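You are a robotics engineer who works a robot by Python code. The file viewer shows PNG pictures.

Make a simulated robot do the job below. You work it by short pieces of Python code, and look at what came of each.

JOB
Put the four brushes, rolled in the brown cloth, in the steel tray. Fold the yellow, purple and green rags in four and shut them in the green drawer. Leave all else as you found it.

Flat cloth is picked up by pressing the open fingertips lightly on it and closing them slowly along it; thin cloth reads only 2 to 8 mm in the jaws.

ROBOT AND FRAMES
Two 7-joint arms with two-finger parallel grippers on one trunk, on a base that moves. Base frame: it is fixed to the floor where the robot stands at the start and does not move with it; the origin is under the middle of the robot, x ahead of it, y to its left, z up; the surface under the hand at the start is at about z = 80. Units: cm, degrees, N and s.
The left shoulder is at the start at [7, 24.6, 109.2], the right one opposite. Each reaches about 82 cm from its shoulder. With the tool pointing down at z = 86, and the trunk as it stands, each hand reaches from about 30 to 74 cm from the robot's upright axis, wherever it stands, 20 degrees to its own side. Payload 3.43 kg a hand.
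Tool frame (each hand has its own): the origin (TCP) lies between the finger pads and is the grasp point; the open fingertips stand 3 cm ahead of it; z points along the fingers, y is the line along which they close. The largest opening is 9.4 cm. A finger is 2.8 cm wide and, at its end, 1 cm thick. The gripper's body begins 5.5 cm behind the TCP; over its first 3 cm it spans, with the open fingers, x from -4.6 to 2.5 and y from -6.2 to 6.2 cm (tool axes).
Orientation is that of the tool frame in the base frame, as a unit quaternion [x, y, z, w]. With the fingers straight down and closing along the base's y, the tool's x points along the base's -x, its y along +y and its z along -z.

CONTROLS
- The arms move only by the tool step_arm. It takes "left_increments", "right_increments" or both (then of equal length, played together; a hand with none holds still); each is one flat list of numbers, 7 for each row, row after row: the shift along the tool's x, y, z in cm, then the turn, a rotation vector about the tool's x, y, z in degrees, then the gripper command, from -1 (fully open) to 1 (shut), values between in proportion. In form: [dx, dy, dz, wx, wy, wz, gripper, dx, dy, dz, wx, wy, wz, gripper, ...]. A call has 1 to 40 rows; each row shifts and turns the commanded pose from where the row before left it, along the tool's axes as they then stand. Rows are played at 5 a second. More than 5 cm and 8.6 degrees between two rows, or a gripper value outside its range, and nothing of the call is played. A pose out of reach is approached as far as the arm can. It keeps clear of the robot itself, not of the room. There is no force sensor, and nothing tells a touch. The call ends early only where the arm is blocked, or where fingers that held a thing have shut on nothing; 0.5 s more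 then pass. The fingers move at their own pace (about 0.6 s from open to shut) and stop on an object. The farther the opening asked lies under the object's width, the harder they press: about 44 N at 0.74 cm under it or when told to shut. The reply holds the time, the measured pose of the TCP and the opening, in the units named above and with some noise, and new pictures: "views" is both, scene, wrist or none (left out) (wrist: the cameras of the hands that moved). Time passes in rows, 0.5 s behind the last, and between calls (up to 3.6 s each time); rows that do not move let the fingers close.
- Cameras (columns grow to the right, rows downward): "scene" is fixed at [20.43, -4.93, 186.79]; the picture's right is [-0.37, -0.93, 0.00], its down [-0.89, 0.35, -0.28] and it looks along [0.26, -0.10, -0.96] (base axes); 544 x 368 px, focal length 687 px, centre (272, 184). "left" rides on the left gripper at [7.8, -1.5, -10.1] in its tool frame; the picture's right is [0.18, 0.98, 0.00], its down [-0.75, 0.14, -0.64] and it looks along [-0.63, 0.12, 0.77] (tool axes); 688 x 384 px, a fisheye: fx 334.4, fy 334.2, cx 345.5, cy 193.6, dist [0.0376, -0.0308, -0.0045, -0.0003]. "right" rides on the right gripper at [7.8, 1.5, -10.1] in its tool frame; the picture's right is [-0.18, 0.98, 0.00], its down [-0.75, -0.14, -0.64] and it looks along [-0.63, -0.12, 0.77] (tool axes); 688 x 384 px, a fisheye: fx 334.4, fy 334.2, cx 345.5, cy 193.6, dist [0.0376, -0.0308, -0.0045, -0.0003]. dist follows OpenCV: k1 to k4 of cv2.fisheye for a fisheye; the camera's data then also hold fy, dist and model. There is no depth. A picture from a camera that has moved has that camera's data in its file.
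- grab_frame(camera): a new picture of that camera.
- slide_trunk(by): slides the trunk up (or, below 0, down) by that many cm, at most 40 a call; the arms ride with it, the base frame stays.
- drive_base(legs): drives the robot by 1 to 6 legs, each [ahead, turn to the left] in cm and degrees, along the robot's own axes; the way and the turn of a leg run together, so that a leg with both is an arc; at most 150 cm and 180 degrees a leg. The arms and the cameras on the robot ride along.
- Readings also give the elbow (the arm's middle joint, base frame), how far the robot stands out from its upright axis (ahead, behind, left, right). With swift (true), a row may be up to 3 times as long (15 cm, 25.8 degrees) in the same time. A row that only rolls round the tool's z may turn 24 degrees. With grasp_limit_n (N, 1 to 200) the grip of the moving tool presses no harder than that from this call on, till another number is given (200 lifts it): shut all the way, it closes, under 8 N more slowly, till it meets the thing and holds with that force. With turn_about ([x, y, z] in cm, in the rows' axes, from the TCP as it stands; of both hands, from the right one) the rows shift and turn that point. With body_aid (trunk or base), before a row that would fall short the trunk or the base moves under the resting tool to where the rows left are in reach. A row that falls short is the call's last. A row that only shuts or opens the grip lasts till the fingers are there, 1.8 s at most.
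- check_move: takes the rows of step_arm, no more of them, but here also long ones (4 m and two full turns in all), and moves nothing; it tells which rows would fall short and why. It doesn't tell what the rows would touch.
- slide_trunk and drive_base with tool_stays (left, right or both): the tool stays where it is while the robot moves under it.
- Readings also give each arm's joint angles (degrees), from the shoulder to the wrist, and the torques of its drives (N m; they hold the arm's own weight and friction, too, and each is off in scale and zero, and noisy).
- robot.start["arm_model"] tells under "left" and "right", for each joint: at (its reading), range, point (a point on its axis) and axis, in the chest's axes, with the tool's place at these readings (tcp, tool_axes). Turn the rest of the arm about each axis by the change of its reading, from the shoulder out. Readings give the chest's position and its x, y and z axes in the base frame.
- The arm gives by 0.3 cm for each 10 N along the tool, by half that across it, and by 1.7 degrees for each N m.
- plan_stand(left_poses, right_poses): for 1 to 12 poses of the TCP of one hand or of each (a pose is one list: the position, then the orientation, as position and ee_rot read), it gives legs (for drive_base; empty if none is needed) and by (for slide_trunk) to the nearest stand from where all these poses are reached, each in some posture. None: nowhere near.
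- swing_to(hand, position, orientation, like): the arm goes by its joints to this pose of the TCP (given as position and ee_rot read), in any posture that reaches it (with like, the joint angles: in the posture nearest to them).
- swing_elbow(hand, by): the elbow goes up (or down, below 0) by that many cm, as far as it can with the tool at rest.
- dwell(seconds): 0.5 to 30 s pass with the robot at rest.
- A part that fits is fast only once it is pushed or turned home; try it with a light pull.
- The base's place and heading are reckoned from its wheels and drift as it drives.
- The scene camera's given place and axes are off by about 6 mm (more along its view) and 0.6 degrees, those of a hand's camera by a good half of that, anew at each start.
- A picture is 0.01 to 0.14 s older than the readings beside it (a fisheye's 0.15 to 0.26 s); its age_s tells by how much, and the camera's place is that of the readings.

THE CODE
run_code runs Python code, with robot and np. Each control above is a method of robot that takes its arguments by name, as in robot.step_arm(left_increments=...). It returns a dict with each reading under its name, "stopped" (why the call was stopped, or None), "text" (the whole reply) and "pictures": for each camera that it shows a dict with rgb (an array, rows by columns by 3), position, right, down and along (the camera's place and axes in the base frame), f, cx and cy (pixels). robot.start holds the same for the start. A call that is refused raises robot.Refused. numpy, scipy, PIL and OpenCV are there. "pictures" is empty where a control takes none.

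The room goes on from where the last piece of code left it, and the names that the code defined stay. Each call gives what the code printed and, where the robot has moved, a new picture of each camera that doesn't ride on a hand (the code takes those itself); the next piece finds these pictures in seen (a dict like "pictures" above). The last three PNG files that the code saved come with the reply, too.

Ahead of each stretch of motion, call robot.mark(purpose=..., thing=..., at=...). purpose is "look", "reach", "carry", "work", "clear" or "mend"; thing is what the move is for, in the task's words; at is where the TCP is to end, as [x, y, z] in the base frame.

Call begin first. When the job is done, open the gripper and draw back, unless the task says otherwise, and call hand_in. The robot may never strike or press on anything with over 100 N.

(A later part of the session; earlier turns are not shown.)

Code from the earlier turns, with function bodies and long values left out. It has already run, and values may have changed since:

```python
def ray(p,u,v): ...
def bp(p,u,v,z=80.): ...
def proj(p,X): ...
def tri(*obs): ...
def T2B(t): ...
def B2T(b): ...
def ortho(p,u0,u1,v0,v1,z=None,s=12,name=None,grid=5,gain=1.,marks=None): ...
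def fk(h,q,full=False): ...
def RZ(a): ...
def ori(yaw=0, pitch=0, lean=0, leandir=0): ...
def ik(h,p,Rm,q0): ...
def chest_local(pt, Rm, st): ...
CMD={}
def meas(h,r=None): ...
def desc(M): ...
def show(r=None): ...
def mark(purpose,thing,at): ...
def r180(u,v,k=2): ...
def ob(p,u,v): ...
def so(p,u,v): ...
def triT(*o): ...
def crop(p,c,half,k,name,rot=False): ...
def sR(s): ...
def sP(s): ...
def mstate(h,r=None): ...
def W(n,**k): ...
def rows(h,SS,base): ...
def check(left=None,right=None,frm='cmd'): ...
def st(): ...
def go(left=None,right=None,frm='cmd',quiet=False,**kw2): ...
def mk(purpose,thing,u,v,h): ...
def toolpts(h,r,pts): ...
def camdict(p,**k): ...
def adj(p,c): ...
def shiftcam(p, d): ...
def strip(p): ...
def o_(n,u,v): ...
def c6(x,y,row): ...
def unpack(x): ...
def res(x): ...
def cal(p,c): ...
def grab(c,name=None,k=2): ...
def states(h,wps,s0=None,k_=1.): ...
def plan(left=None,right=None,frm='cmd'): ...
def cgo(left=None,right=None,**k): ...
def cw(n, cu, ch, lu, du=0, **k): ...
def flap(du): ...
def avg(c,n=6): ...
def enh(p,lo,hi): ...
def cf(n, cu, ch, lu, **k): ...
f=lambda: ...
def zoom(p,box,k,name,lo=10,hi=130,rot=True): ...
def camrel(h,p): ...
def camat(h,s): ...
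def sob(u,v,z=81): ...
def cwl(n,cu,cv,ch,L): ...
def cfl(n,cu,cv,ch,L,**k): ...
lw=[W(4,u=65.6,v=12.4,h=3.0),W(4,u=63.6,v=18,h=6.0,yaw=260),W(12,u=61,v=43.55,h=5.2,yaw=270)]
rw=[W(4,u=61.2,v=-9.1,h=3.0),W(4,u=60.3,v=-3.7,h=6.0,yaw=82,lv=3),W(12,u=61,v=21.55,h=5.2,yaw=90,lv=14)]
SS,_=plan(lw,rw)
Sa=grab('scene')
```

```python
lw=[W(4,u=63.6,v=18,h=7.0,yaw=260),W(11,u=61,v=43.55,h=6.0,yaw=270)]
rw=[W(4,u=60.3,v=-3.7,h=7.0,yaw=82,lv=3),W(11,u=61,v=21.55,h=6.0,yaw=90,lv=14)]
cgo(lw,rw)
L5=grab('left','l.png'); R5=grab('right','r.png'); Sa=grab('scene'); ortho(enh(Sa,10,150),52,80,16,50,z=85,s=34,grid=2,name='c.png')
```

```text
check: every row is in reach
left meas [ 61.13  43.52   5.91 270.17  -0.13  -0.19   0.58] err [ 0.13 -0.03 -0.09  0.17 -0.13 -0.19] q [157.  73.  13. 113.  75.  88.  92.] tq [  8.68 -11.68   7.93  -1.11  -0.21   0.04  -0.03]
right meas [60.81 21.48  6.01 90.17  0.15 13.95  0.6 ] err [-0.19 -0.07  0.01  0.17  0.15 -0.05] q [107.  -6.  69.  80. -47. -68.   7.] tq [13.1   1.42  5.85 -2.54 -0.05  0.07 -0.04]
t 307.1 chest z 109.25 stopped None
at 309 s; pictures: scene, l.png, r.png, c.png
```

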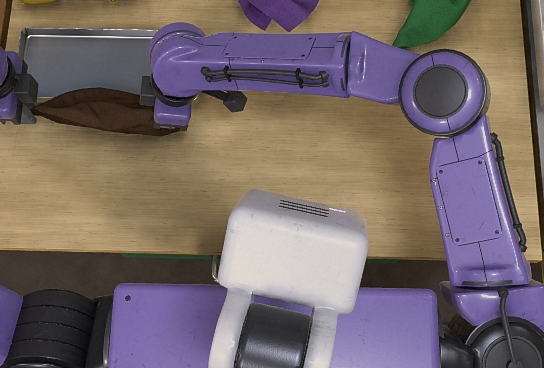

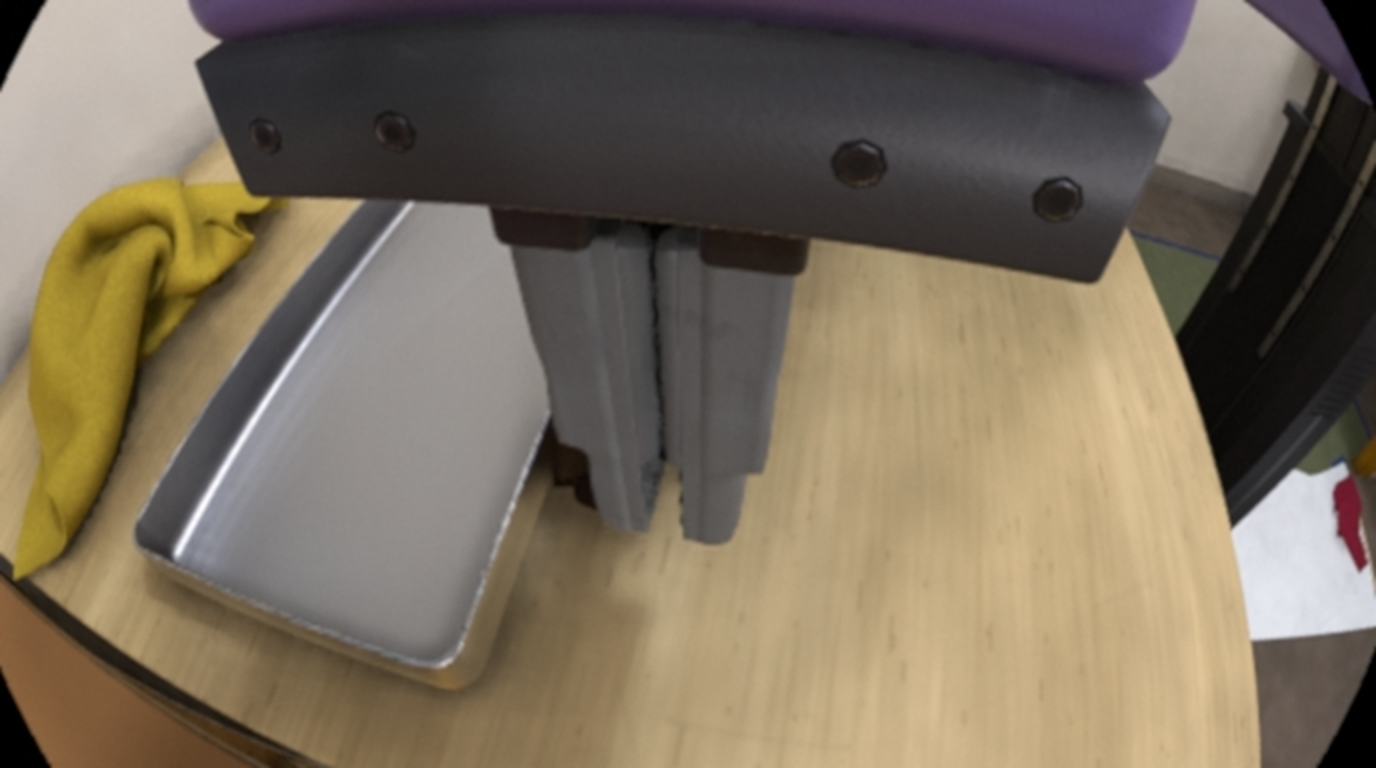

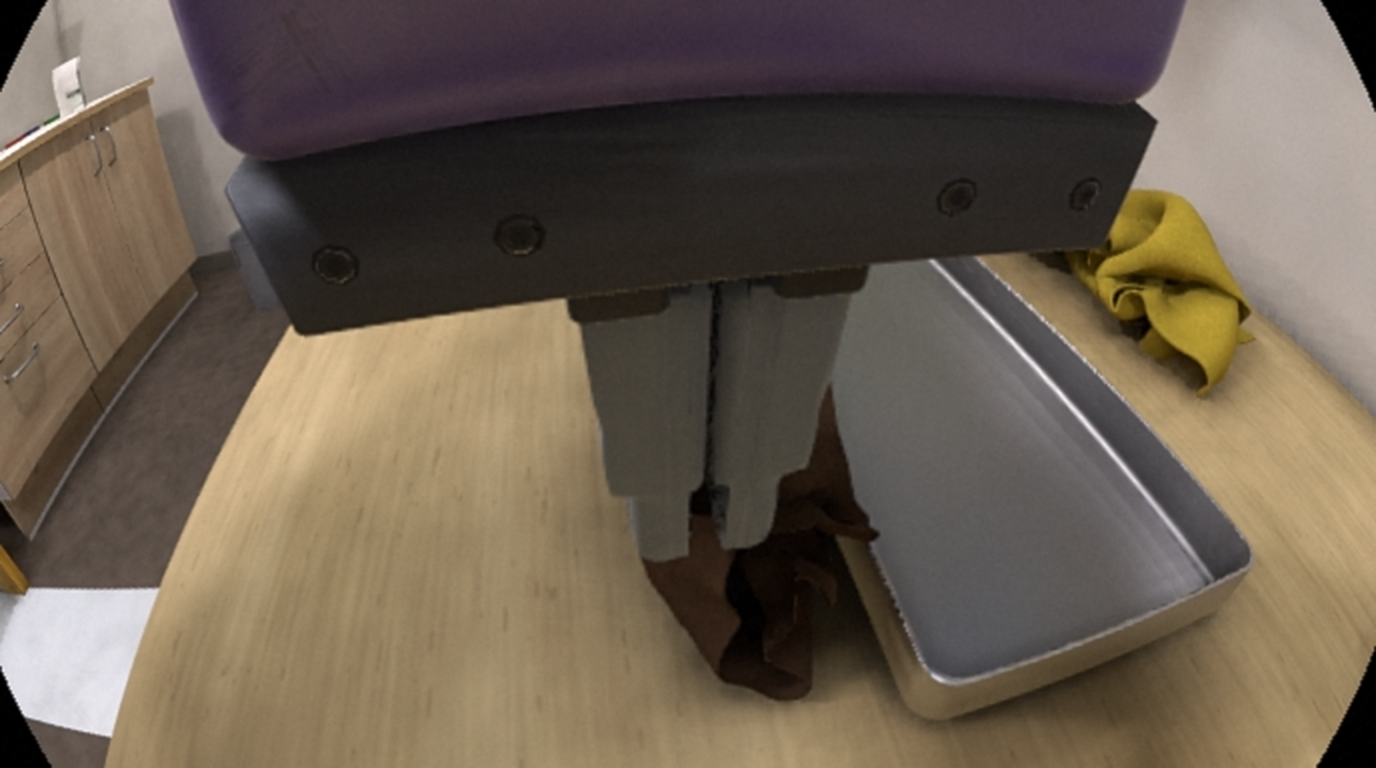

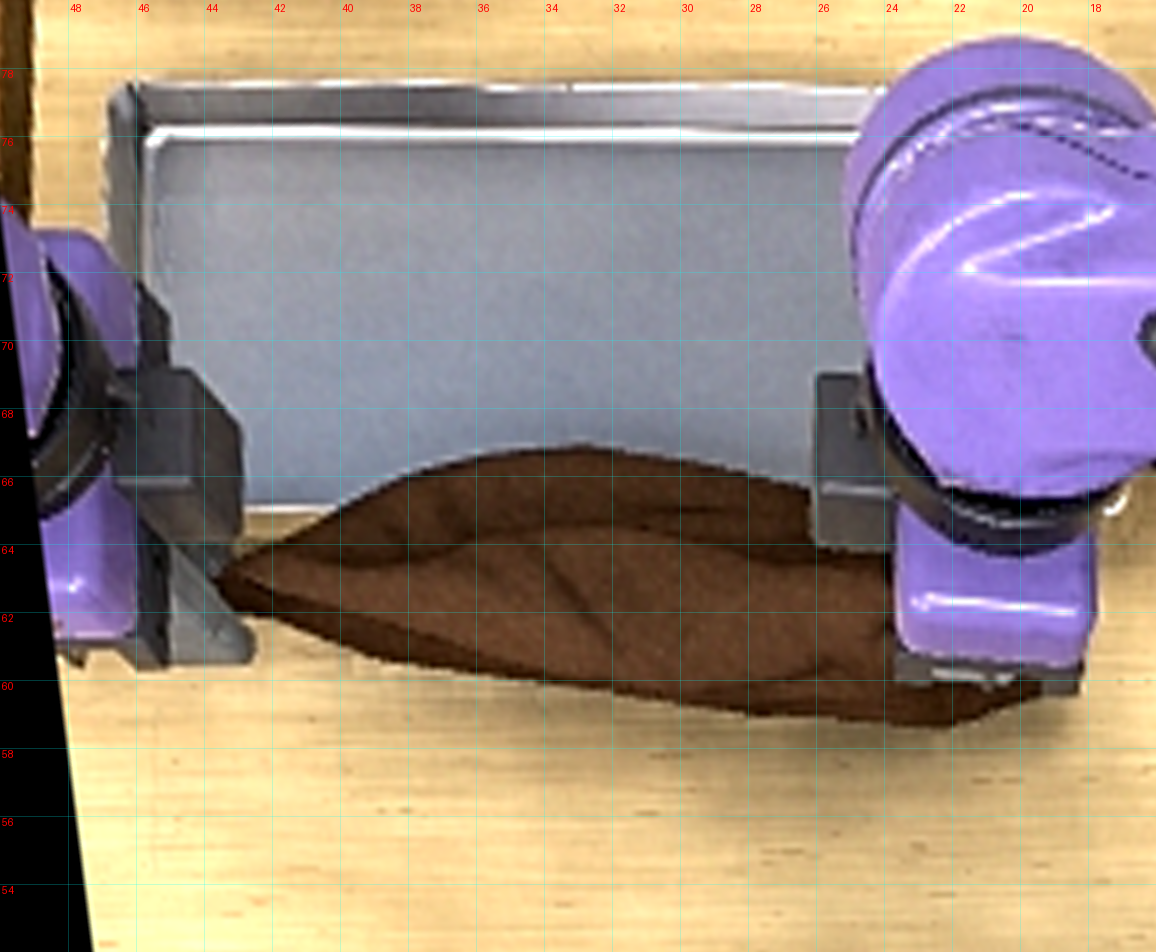

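```python
R5=grab('right'); L5=grab('left'); Sa=grab('scene')
zoom(R5,(580,380,940,740),6,'r.png',5,110); zoom(Sa,(0,130,420,310),6,'c.png',5,120,False); zoom(L5,(500,380,760,560),8,'l.png',5,140)
for z in(80.2,81,82,83): print(z,B2T(bp(*ob(R5,790,700),z)),B2T(bp(*ob(R5,650,580),z)))
```

```text
80.2 [62.91 18.65 80.2 ] [59.8  23.57 80.2 ]
81 [62.74 18.28 81.  ] [59.77 22.96 81.  ]
82 [62.52 17.82 82.  ] [59.73 22.21 82.  ]
83 [62.3  17.36 83.  ] [59.7  21.46 83.  ]
at 314 s; pictures: r.png, c.png, l.png
```

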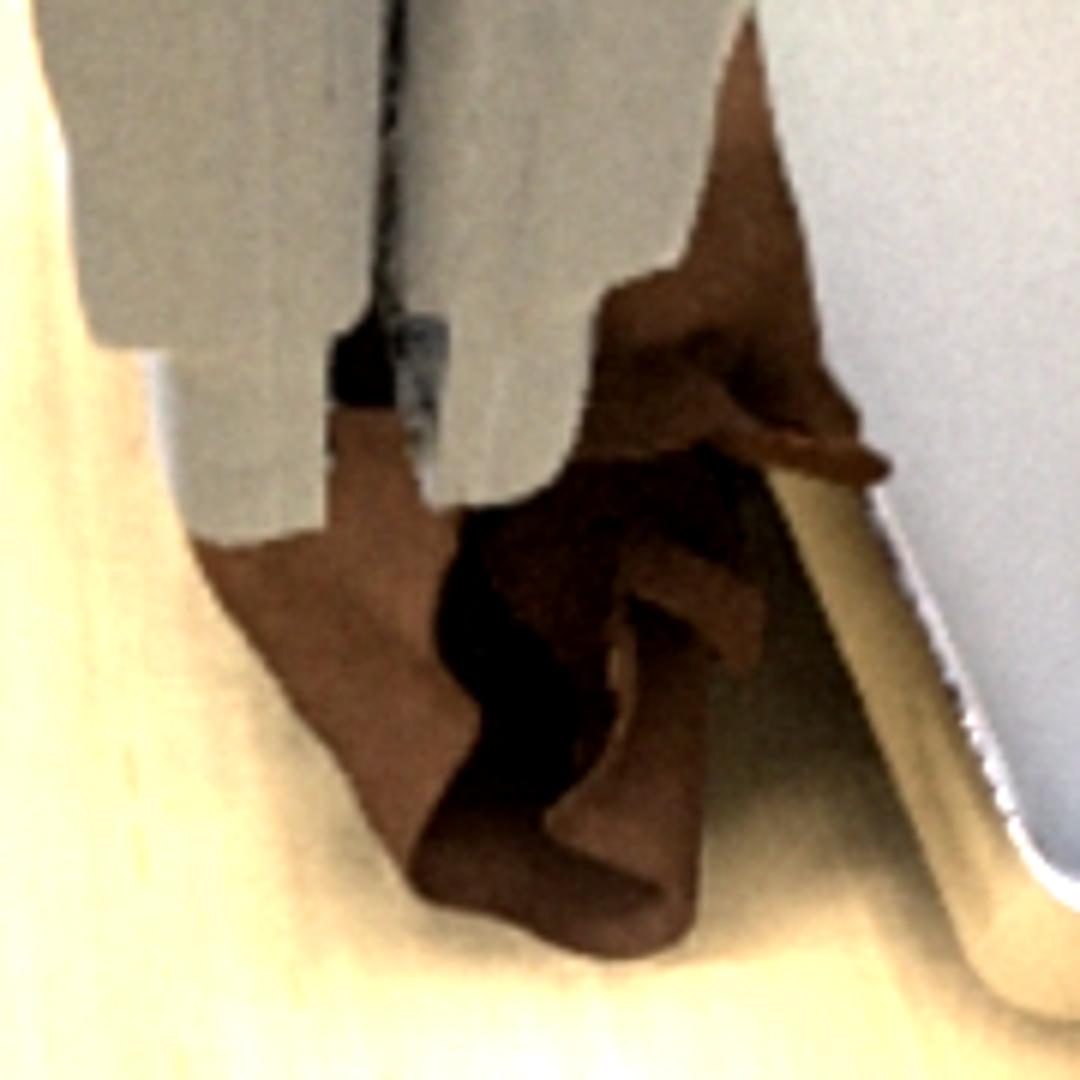

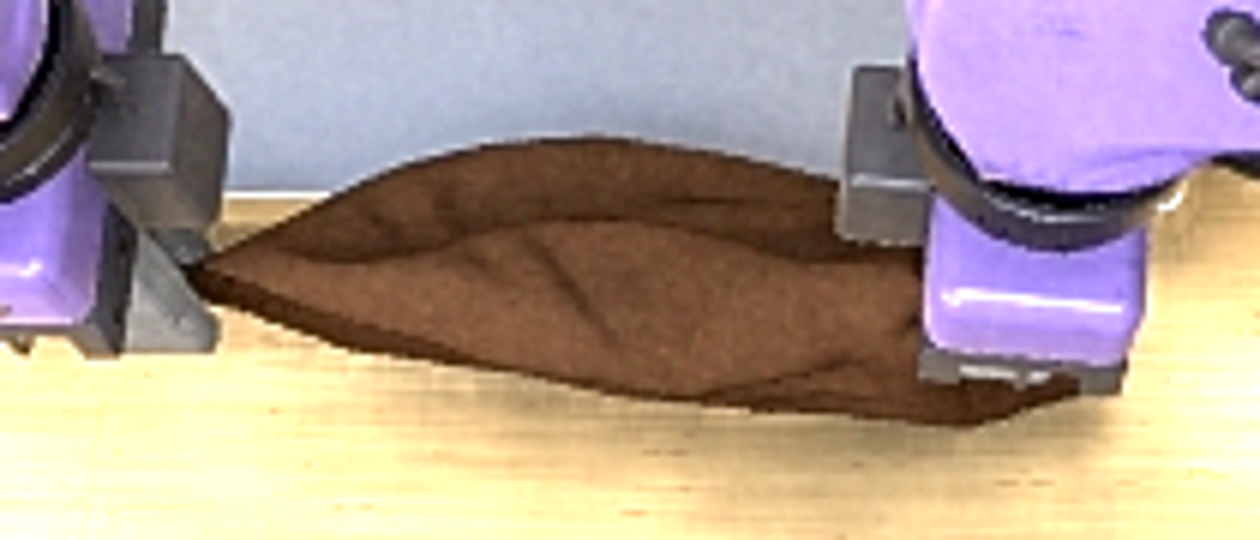

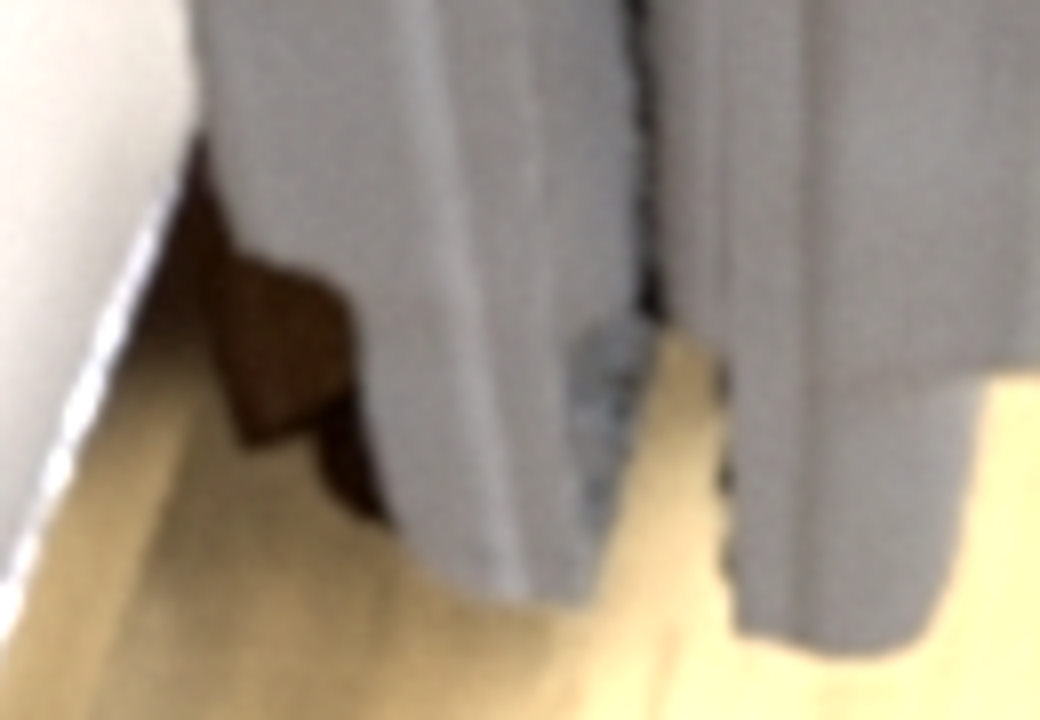

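```python
mk('mend','brushes, rolled in the brown cloth',61,42.6,1)
cgo([W(7,u=61,v=42.4,h=1.0)],[W(7,u=62.3,v=20.3,h=2.8,lv=4)],quiet=True)
go([W(3,w=5),W(4,h=6.5,v=43)],[W(3,w=5),W(4,h=7,u=61,v=18.5,lv=0)])
L5=grab('left','l.png'); R5=grab('right','r.png'); Sa=grab('scene'); ortho(enh(Sa,10,150),52,72,14,48,z=81,s=36,grid=2,name='c.png')
```

```text
check: every row is in reach
left meas [ 61.16  43.     6.42 270.17  -0.19  -0.29   4.97] err [ 0.16  0.   -0.08  0.17 -0.19 -0.29] q [157.  72.  13. 114.  76.  88.  92.] tq [  8.89 -12.32   7.81  -1.17  -0.13   0.04  -0.03]
right meas [60.89 18.42  7.   90.08  0.22  0.13  5.  ] err [-0.11 -0.08  0.    0.08  0.22  0.13] q [112. -12.  67.  75. -37. -84.  11.] tq [13.74  2.56  5.19 -3.37  0.07 -0.27  0.  ]
t 323.3 chest z 109.33 stopped None
at 323 s; pictures: scene, l.png, r.png, c.png
```

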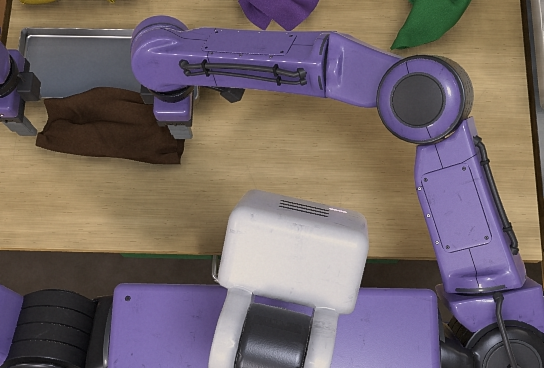

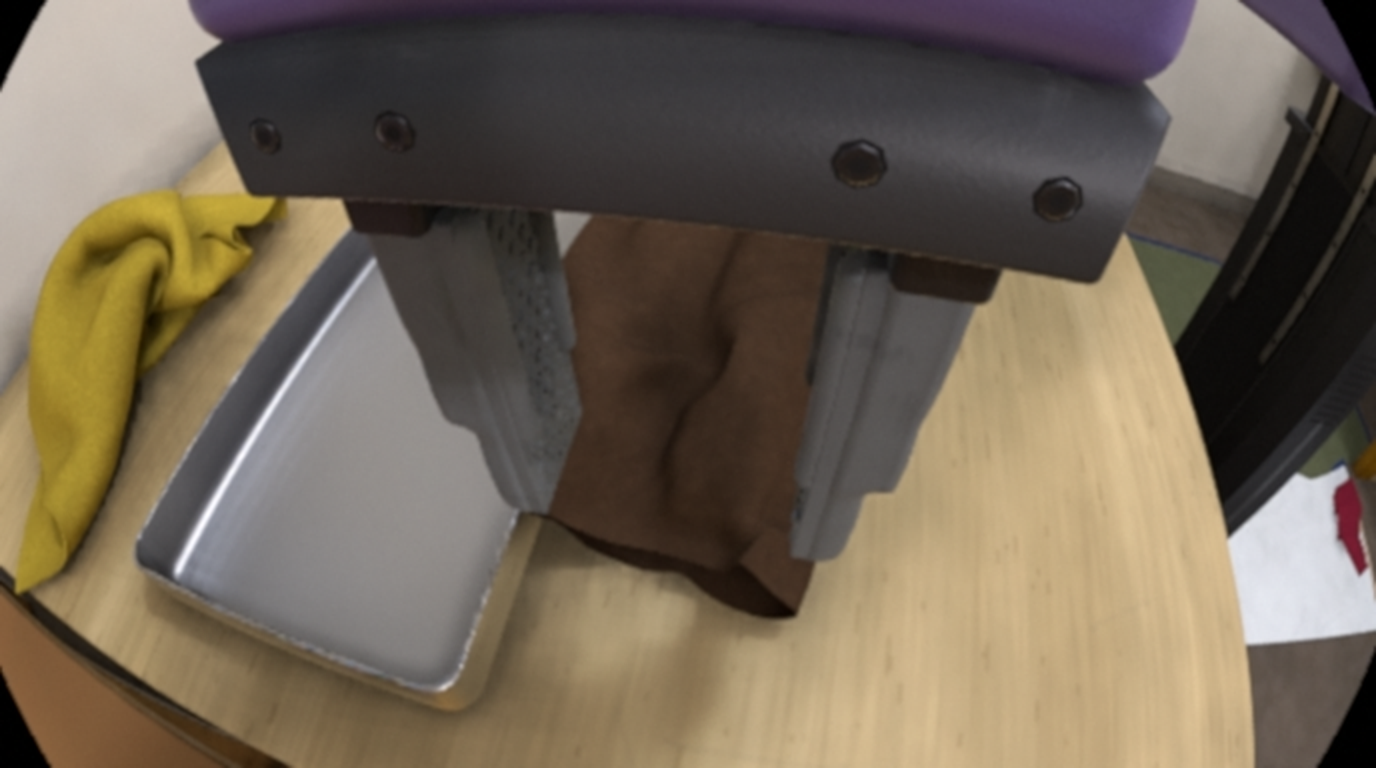

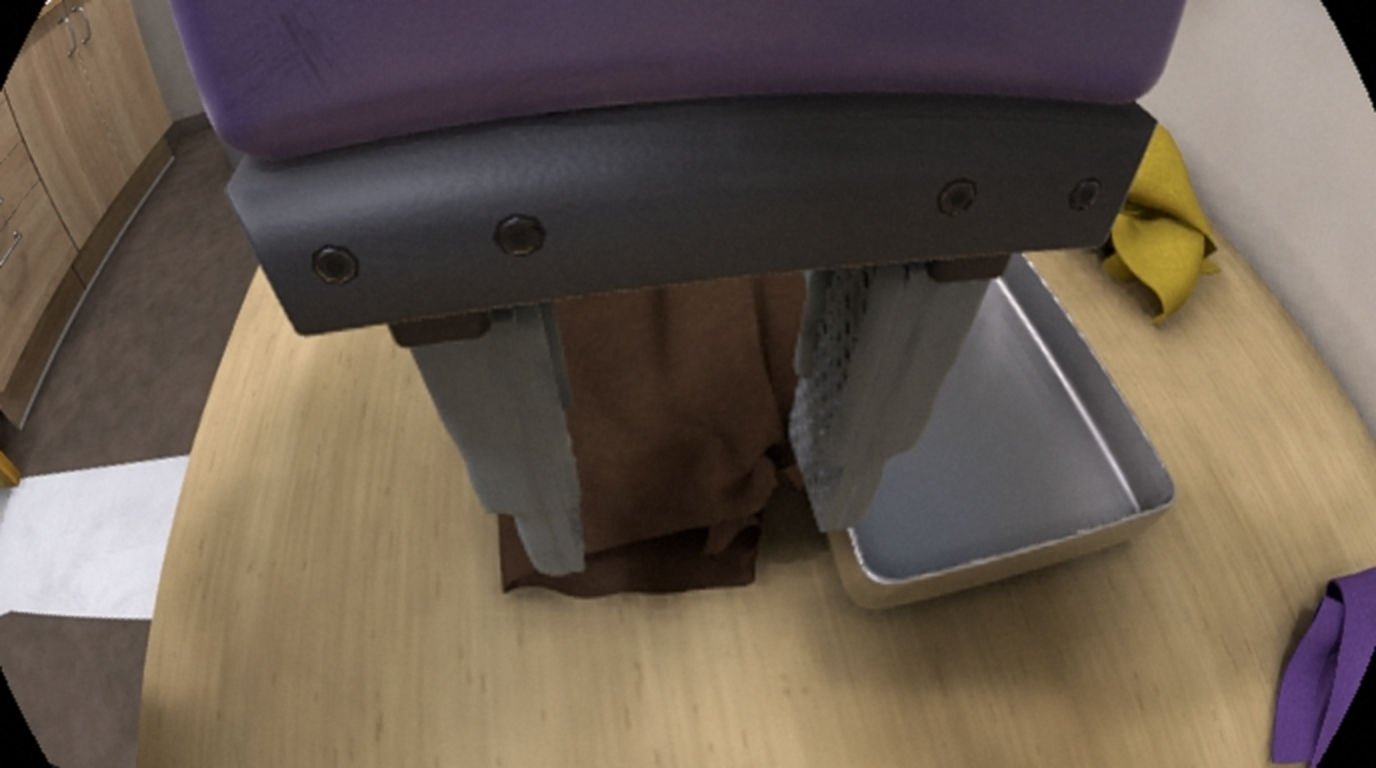

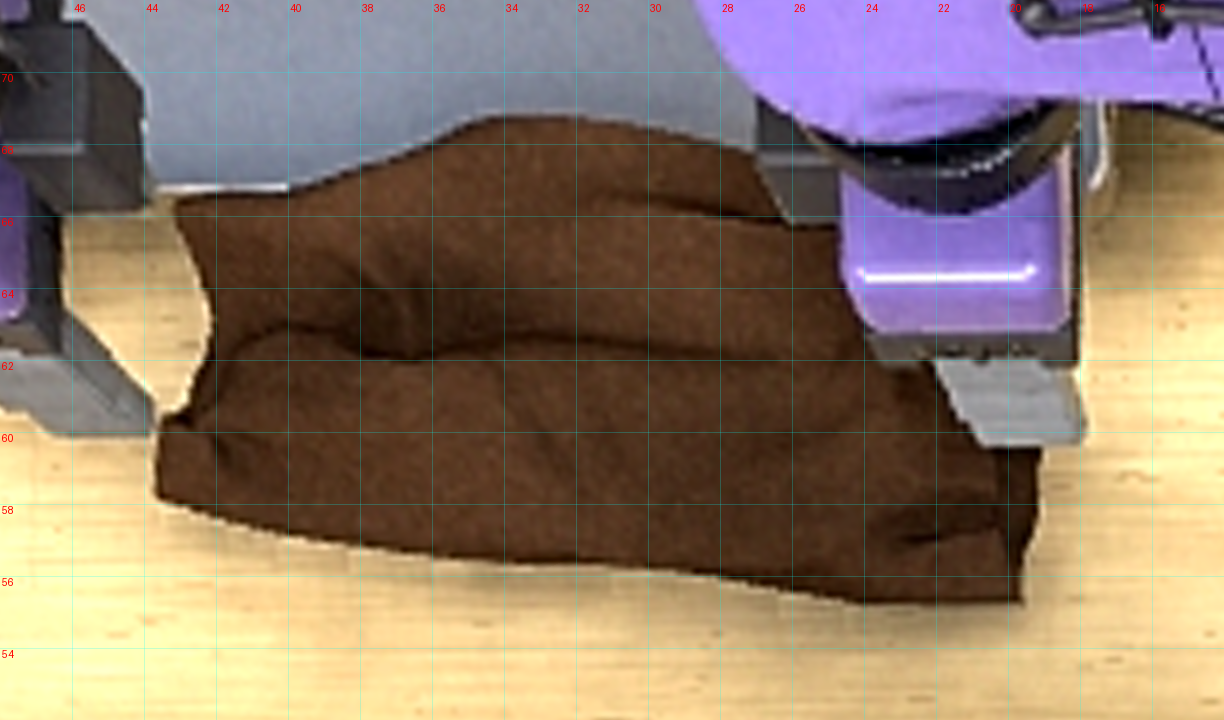

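```python
Ra=avg('right',5); La=avg('left',5); Sa=avg('scene',5)
zoom(Ra,(480,400,860,640),7,'r.png',5,90); zoom(La,(520,440,860,660),7,'l.png',5,100)
ortho(enh(Sa,10,95),52,72,16,46,z=81,s=42,grid=2,name='c.png')
print([B2T(bp(*ob(Ra,*q),80.3)) for q in[(503,592),(754,584)]],[B2T(bp(*ob(La,*q),80.3)) for q in[(795,615),(640,568),(580,540)]])
```

```text
[array([55.15, 19.55, 80.3 ]), array([63.15, 18.56, 80.3 ])] [array([57.61, 43.29, 80.3 ]), array([62.38, 42.61, 80.3 ]), array([64.41, 42.06, 80.3 ])]
at 323 s; pictures: r.png, l.png, c.png
```

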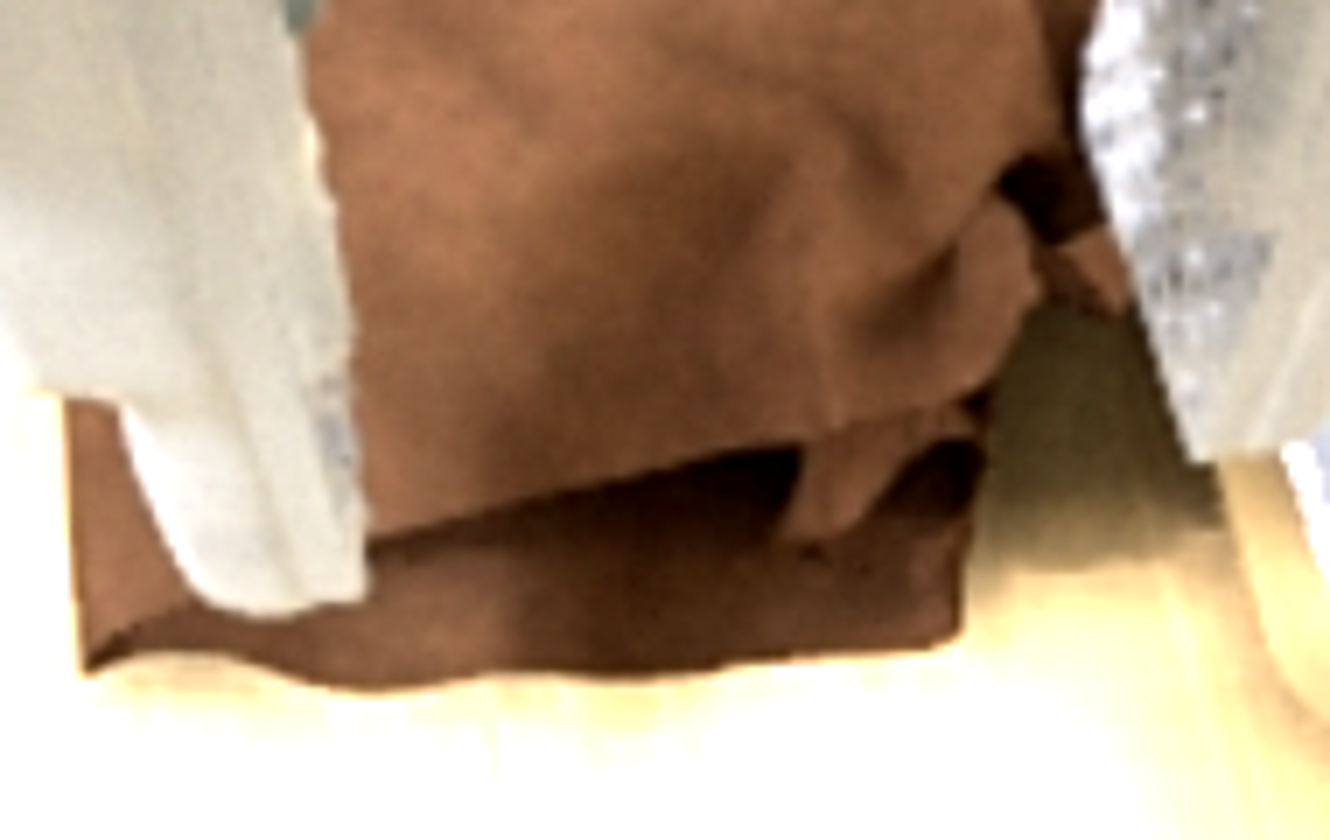

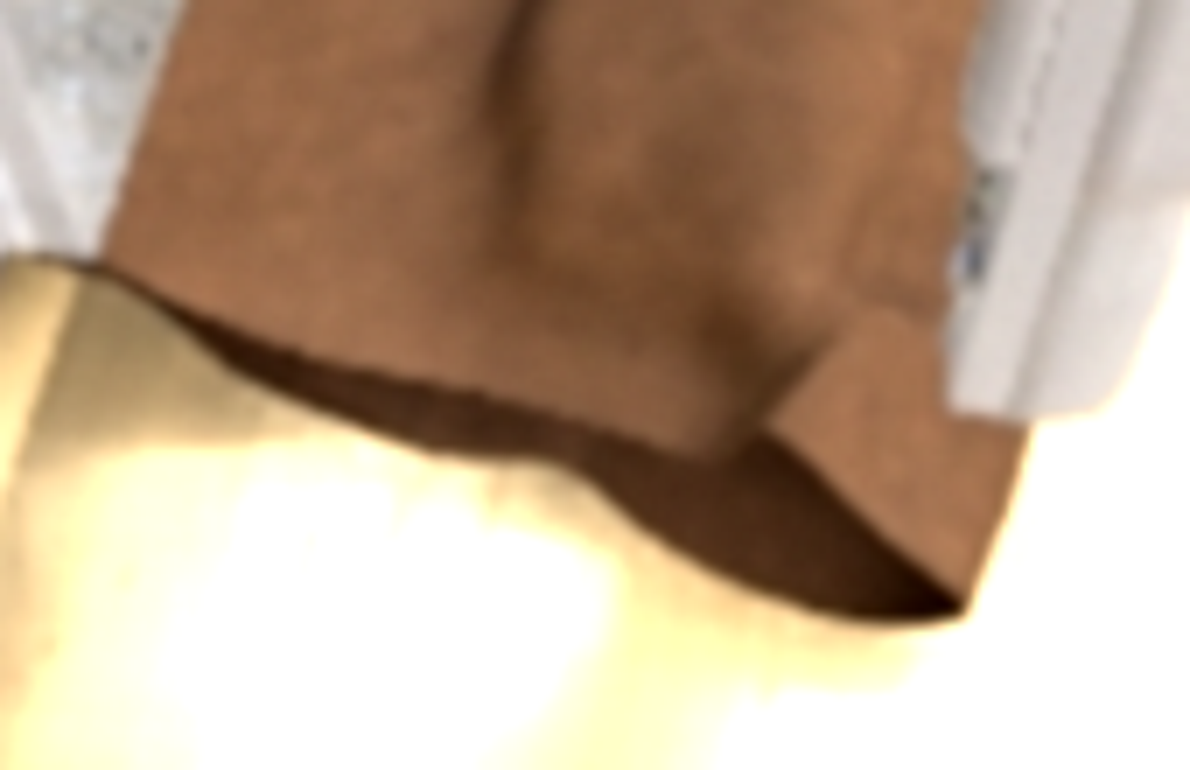

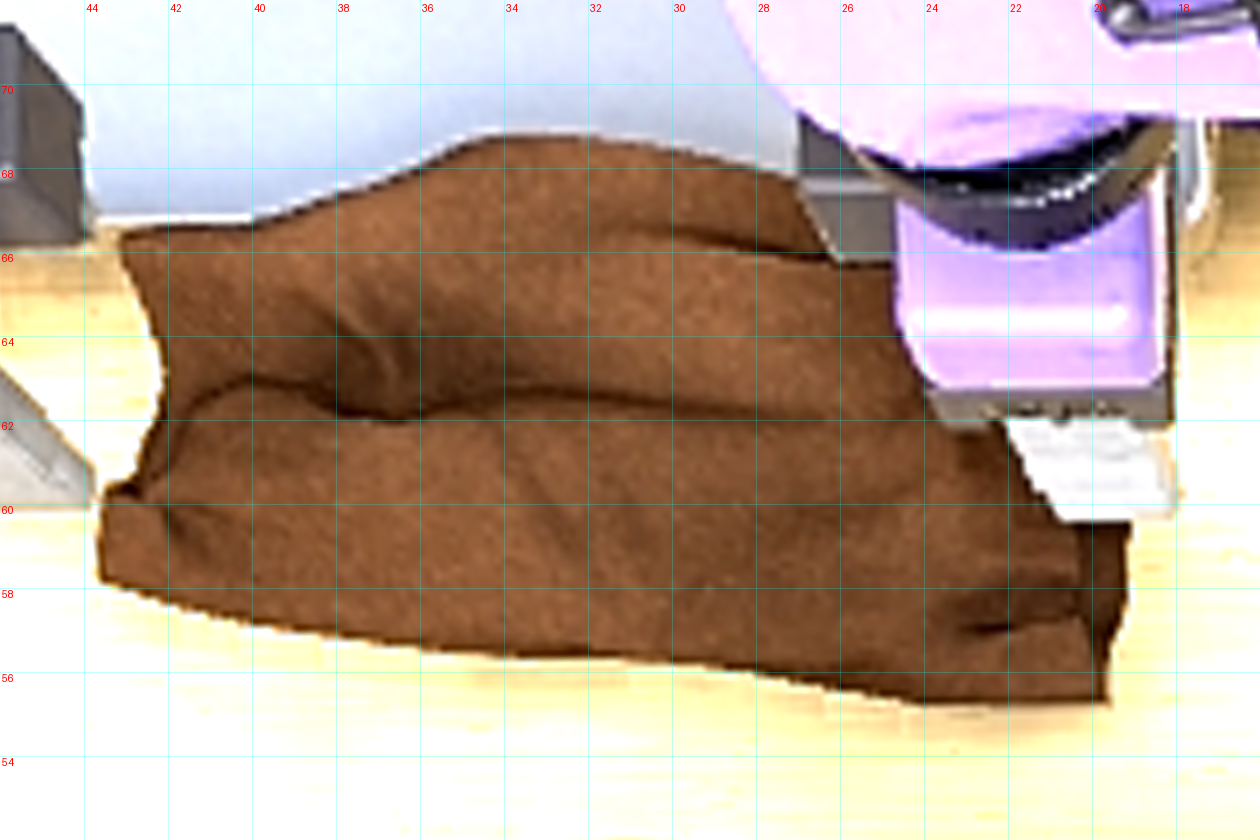

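```python
import inspect
print(CMD)
st()
S=grab('scene','s.png'); L=grab('left','l.png'); R=grab('right','r.png')
```

```text
{'left': array([ 61. ,  43. ,   6.5, 270. ,   0. ,  -0. ,   5. ]), 'right': array([61. , 18.5,  7. , 90. ,  0. , -0. ,  5. ])}
left meas [ 61.16  43.     6.42 270.17  -0.19  -0.29   4.97] err [ 0.16  0.   -0.08  0.17 -0.19 -0.29] q [157.  72.  13. 114.  76.  88.  92.] tq [  8.89 -12.32   7.81  -1.17  -0.13   0.04  -0.03]
right meas [60.89 18.42  7.   90.08  0.22  0.13  5.  ] err [-0.11 -0.08  0.    0.08  0.22  0.13] q [112. -12.  67.  75. -37. -84.  11.] tq [13.74  2.56  5.19 -3.37  0.07 -0.27  0.  ]
t 323.3 chest z 109.33 stopped None
at 323 s; pictures: s.png, l.png, r.png
```

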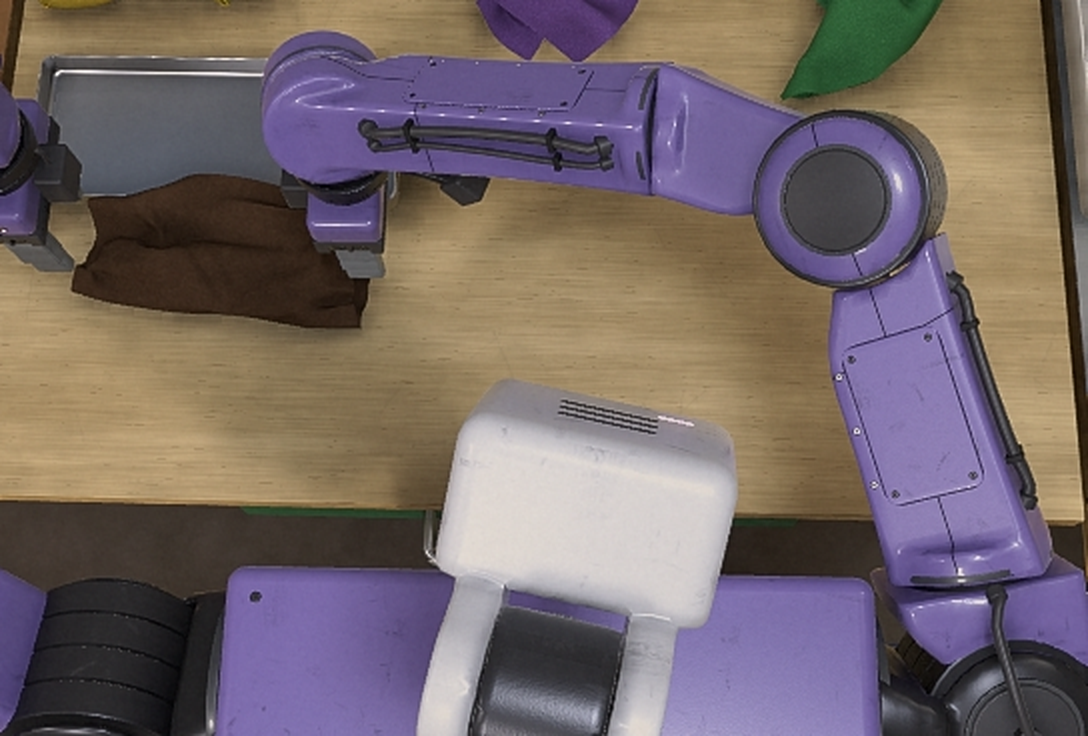

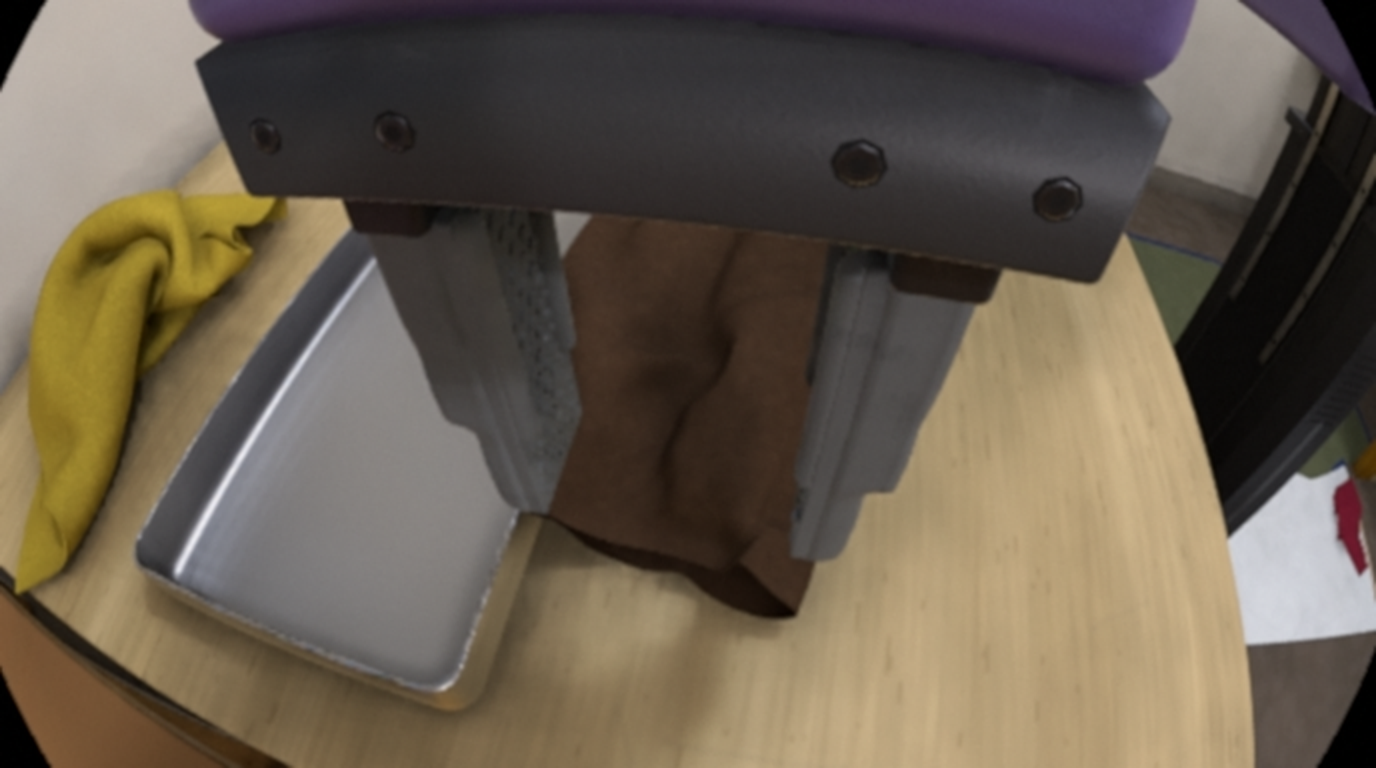

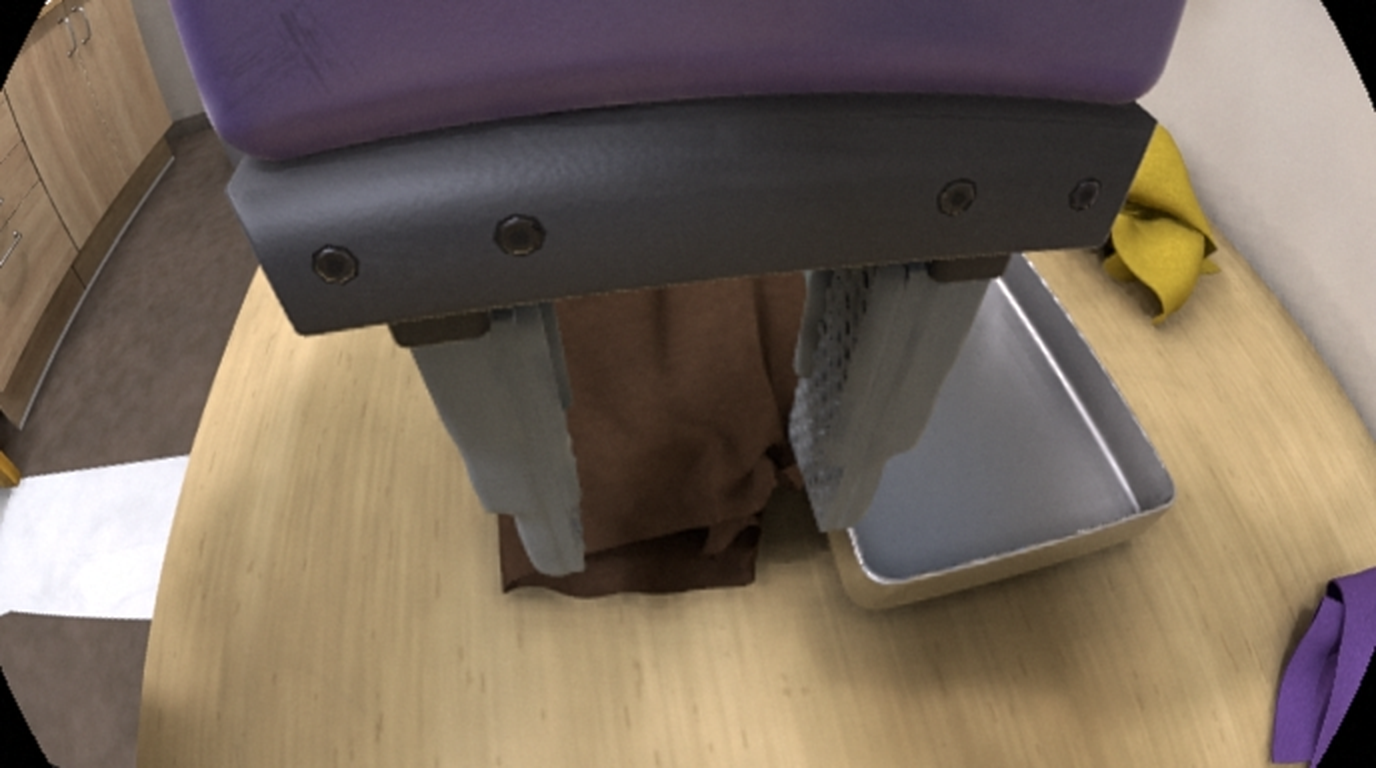

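```python
La=avg('left',8); Ra=avg('right',8); Sa=avg('scene',8)
zoom(La,(480,200,900,680),2.4,'zl.png',lo=10,hi=150)
zoom(Ra,(460,260,900,680),2.4,'zr.png',lo=10,hi=130)
ortho(enh(Sa,10,120),50,72,14,50,z=81.2,s=32,grid=2,name='os.png')
for nm,p,pts in [('L',La,[(797,613),(690,577),(640,570),(560,525),(470,695),(535,545)]),('R',Ra,[(503,592),(753,583),(757,520),(705,555),(865,605),(840,570)])]:
    for x,y in pts:
        print(nm,(x,y),[np.round(B2T(bp(*ob(p,x,y),z)),1) for z in (80.1,81.0)])
```

```text
Traceback (most recent call last):
  File "code74", line 2, in <module>
    zoom(La,(480,200,900,680),2.4,'zl.png',lo=10,hi=150)
    ~~~~^^^^^^^^^^^^^^^^^^^^^^^^^^^^^^^^^^^^^^^^^^^^^^^^
  File "code37", line 5, in zoom
    im=im.crop(tuple(int(b/2) for b in box)); im=im.resize((im.width*k,im.height*k),Image.BICUBIC); im.save(name)
                                                 ~~~~~~~~~^^^^^^^^^^^^^^^^^^^^^^^^^^^^^^^^^^^^^^^^
TypeError: 'float' object cannot be interpreted as an integer
at 323 s; pictures: none, as the robot has not moved
```

```python
zoom(La,(480,200,900,680),5,'zl.png',lo=10,hi=150)
zoom(Ra,(460,260,900,680),5,'zr.png',lo=10,hi=130)
ortho(enh(Sa,10,120),50,72,14,50,z=81.2,s=32,grid=2,name='os.png')
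print(B2T)
for nm,p,pts in [('L',La,[(797,613),(690,577),(640,570),(560,525),(470,695),(535,545)]),('R',Ra,[(503,592),(753,583),(757,520),(705,555),(865,605),(840,570)])]:
    for x,y in pts:
        print(nm,(x,y),[np.round(B2T(bp(*ob(p,x,y),z)) if callable(B2T) else B2T@bp(*ob(p,x,y),z),1) for z in (80.1,81.0)])
```

```text
<function B2T at 0x7f63354199e0>
L (797, 613) [array([57.5, 43.1, 80.1]), array([57.6, 43.5, 81. ])]
L (690, 577) [array([60.9, 42.5, 80.1]), array([60.8, 42.9, 81. ])]
L (640, 570) [array([62.4, 42.6, 80.1]), array([62.3, 43. , 81. ])]
L (560, 525) [array([65.2, 41.6, 80.1]), array([65., 42., 81.])]
L (470, 695) [array([66.3, 47.6, 80.1]), array([65.9, 47.7, 81. ])]
L (535, 545) [array([65.8, 42.5, 80.1]), array([65.5, 42.8, 81. ])]
R (503, 592) [array([55.1, 19.6, 80.1]), array([55.3, 19.2, 81. ])]
R (753, 583) [array([63.2, 18.7, 80.1]), array([63. , 18.3, 81. ])]
R (757, 520) [array([63.8, 20.9, 80.1]), array([63.6, 20.5, 81. ])]
R (705, 555) [array([61.8, 20. , 80.1]), array([61.7, 19.5, 81. ])]
R (865, 605) [array([66.6, 17.2, 80.1]), array([66.2, 16.9, 81. ])]
R (840, 570) [array([66.1, 18.5, 80.1]), array([65.8, 18.2, 81. ])]
at 323 s; pictures: zl.png, zr.png, os.png
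```

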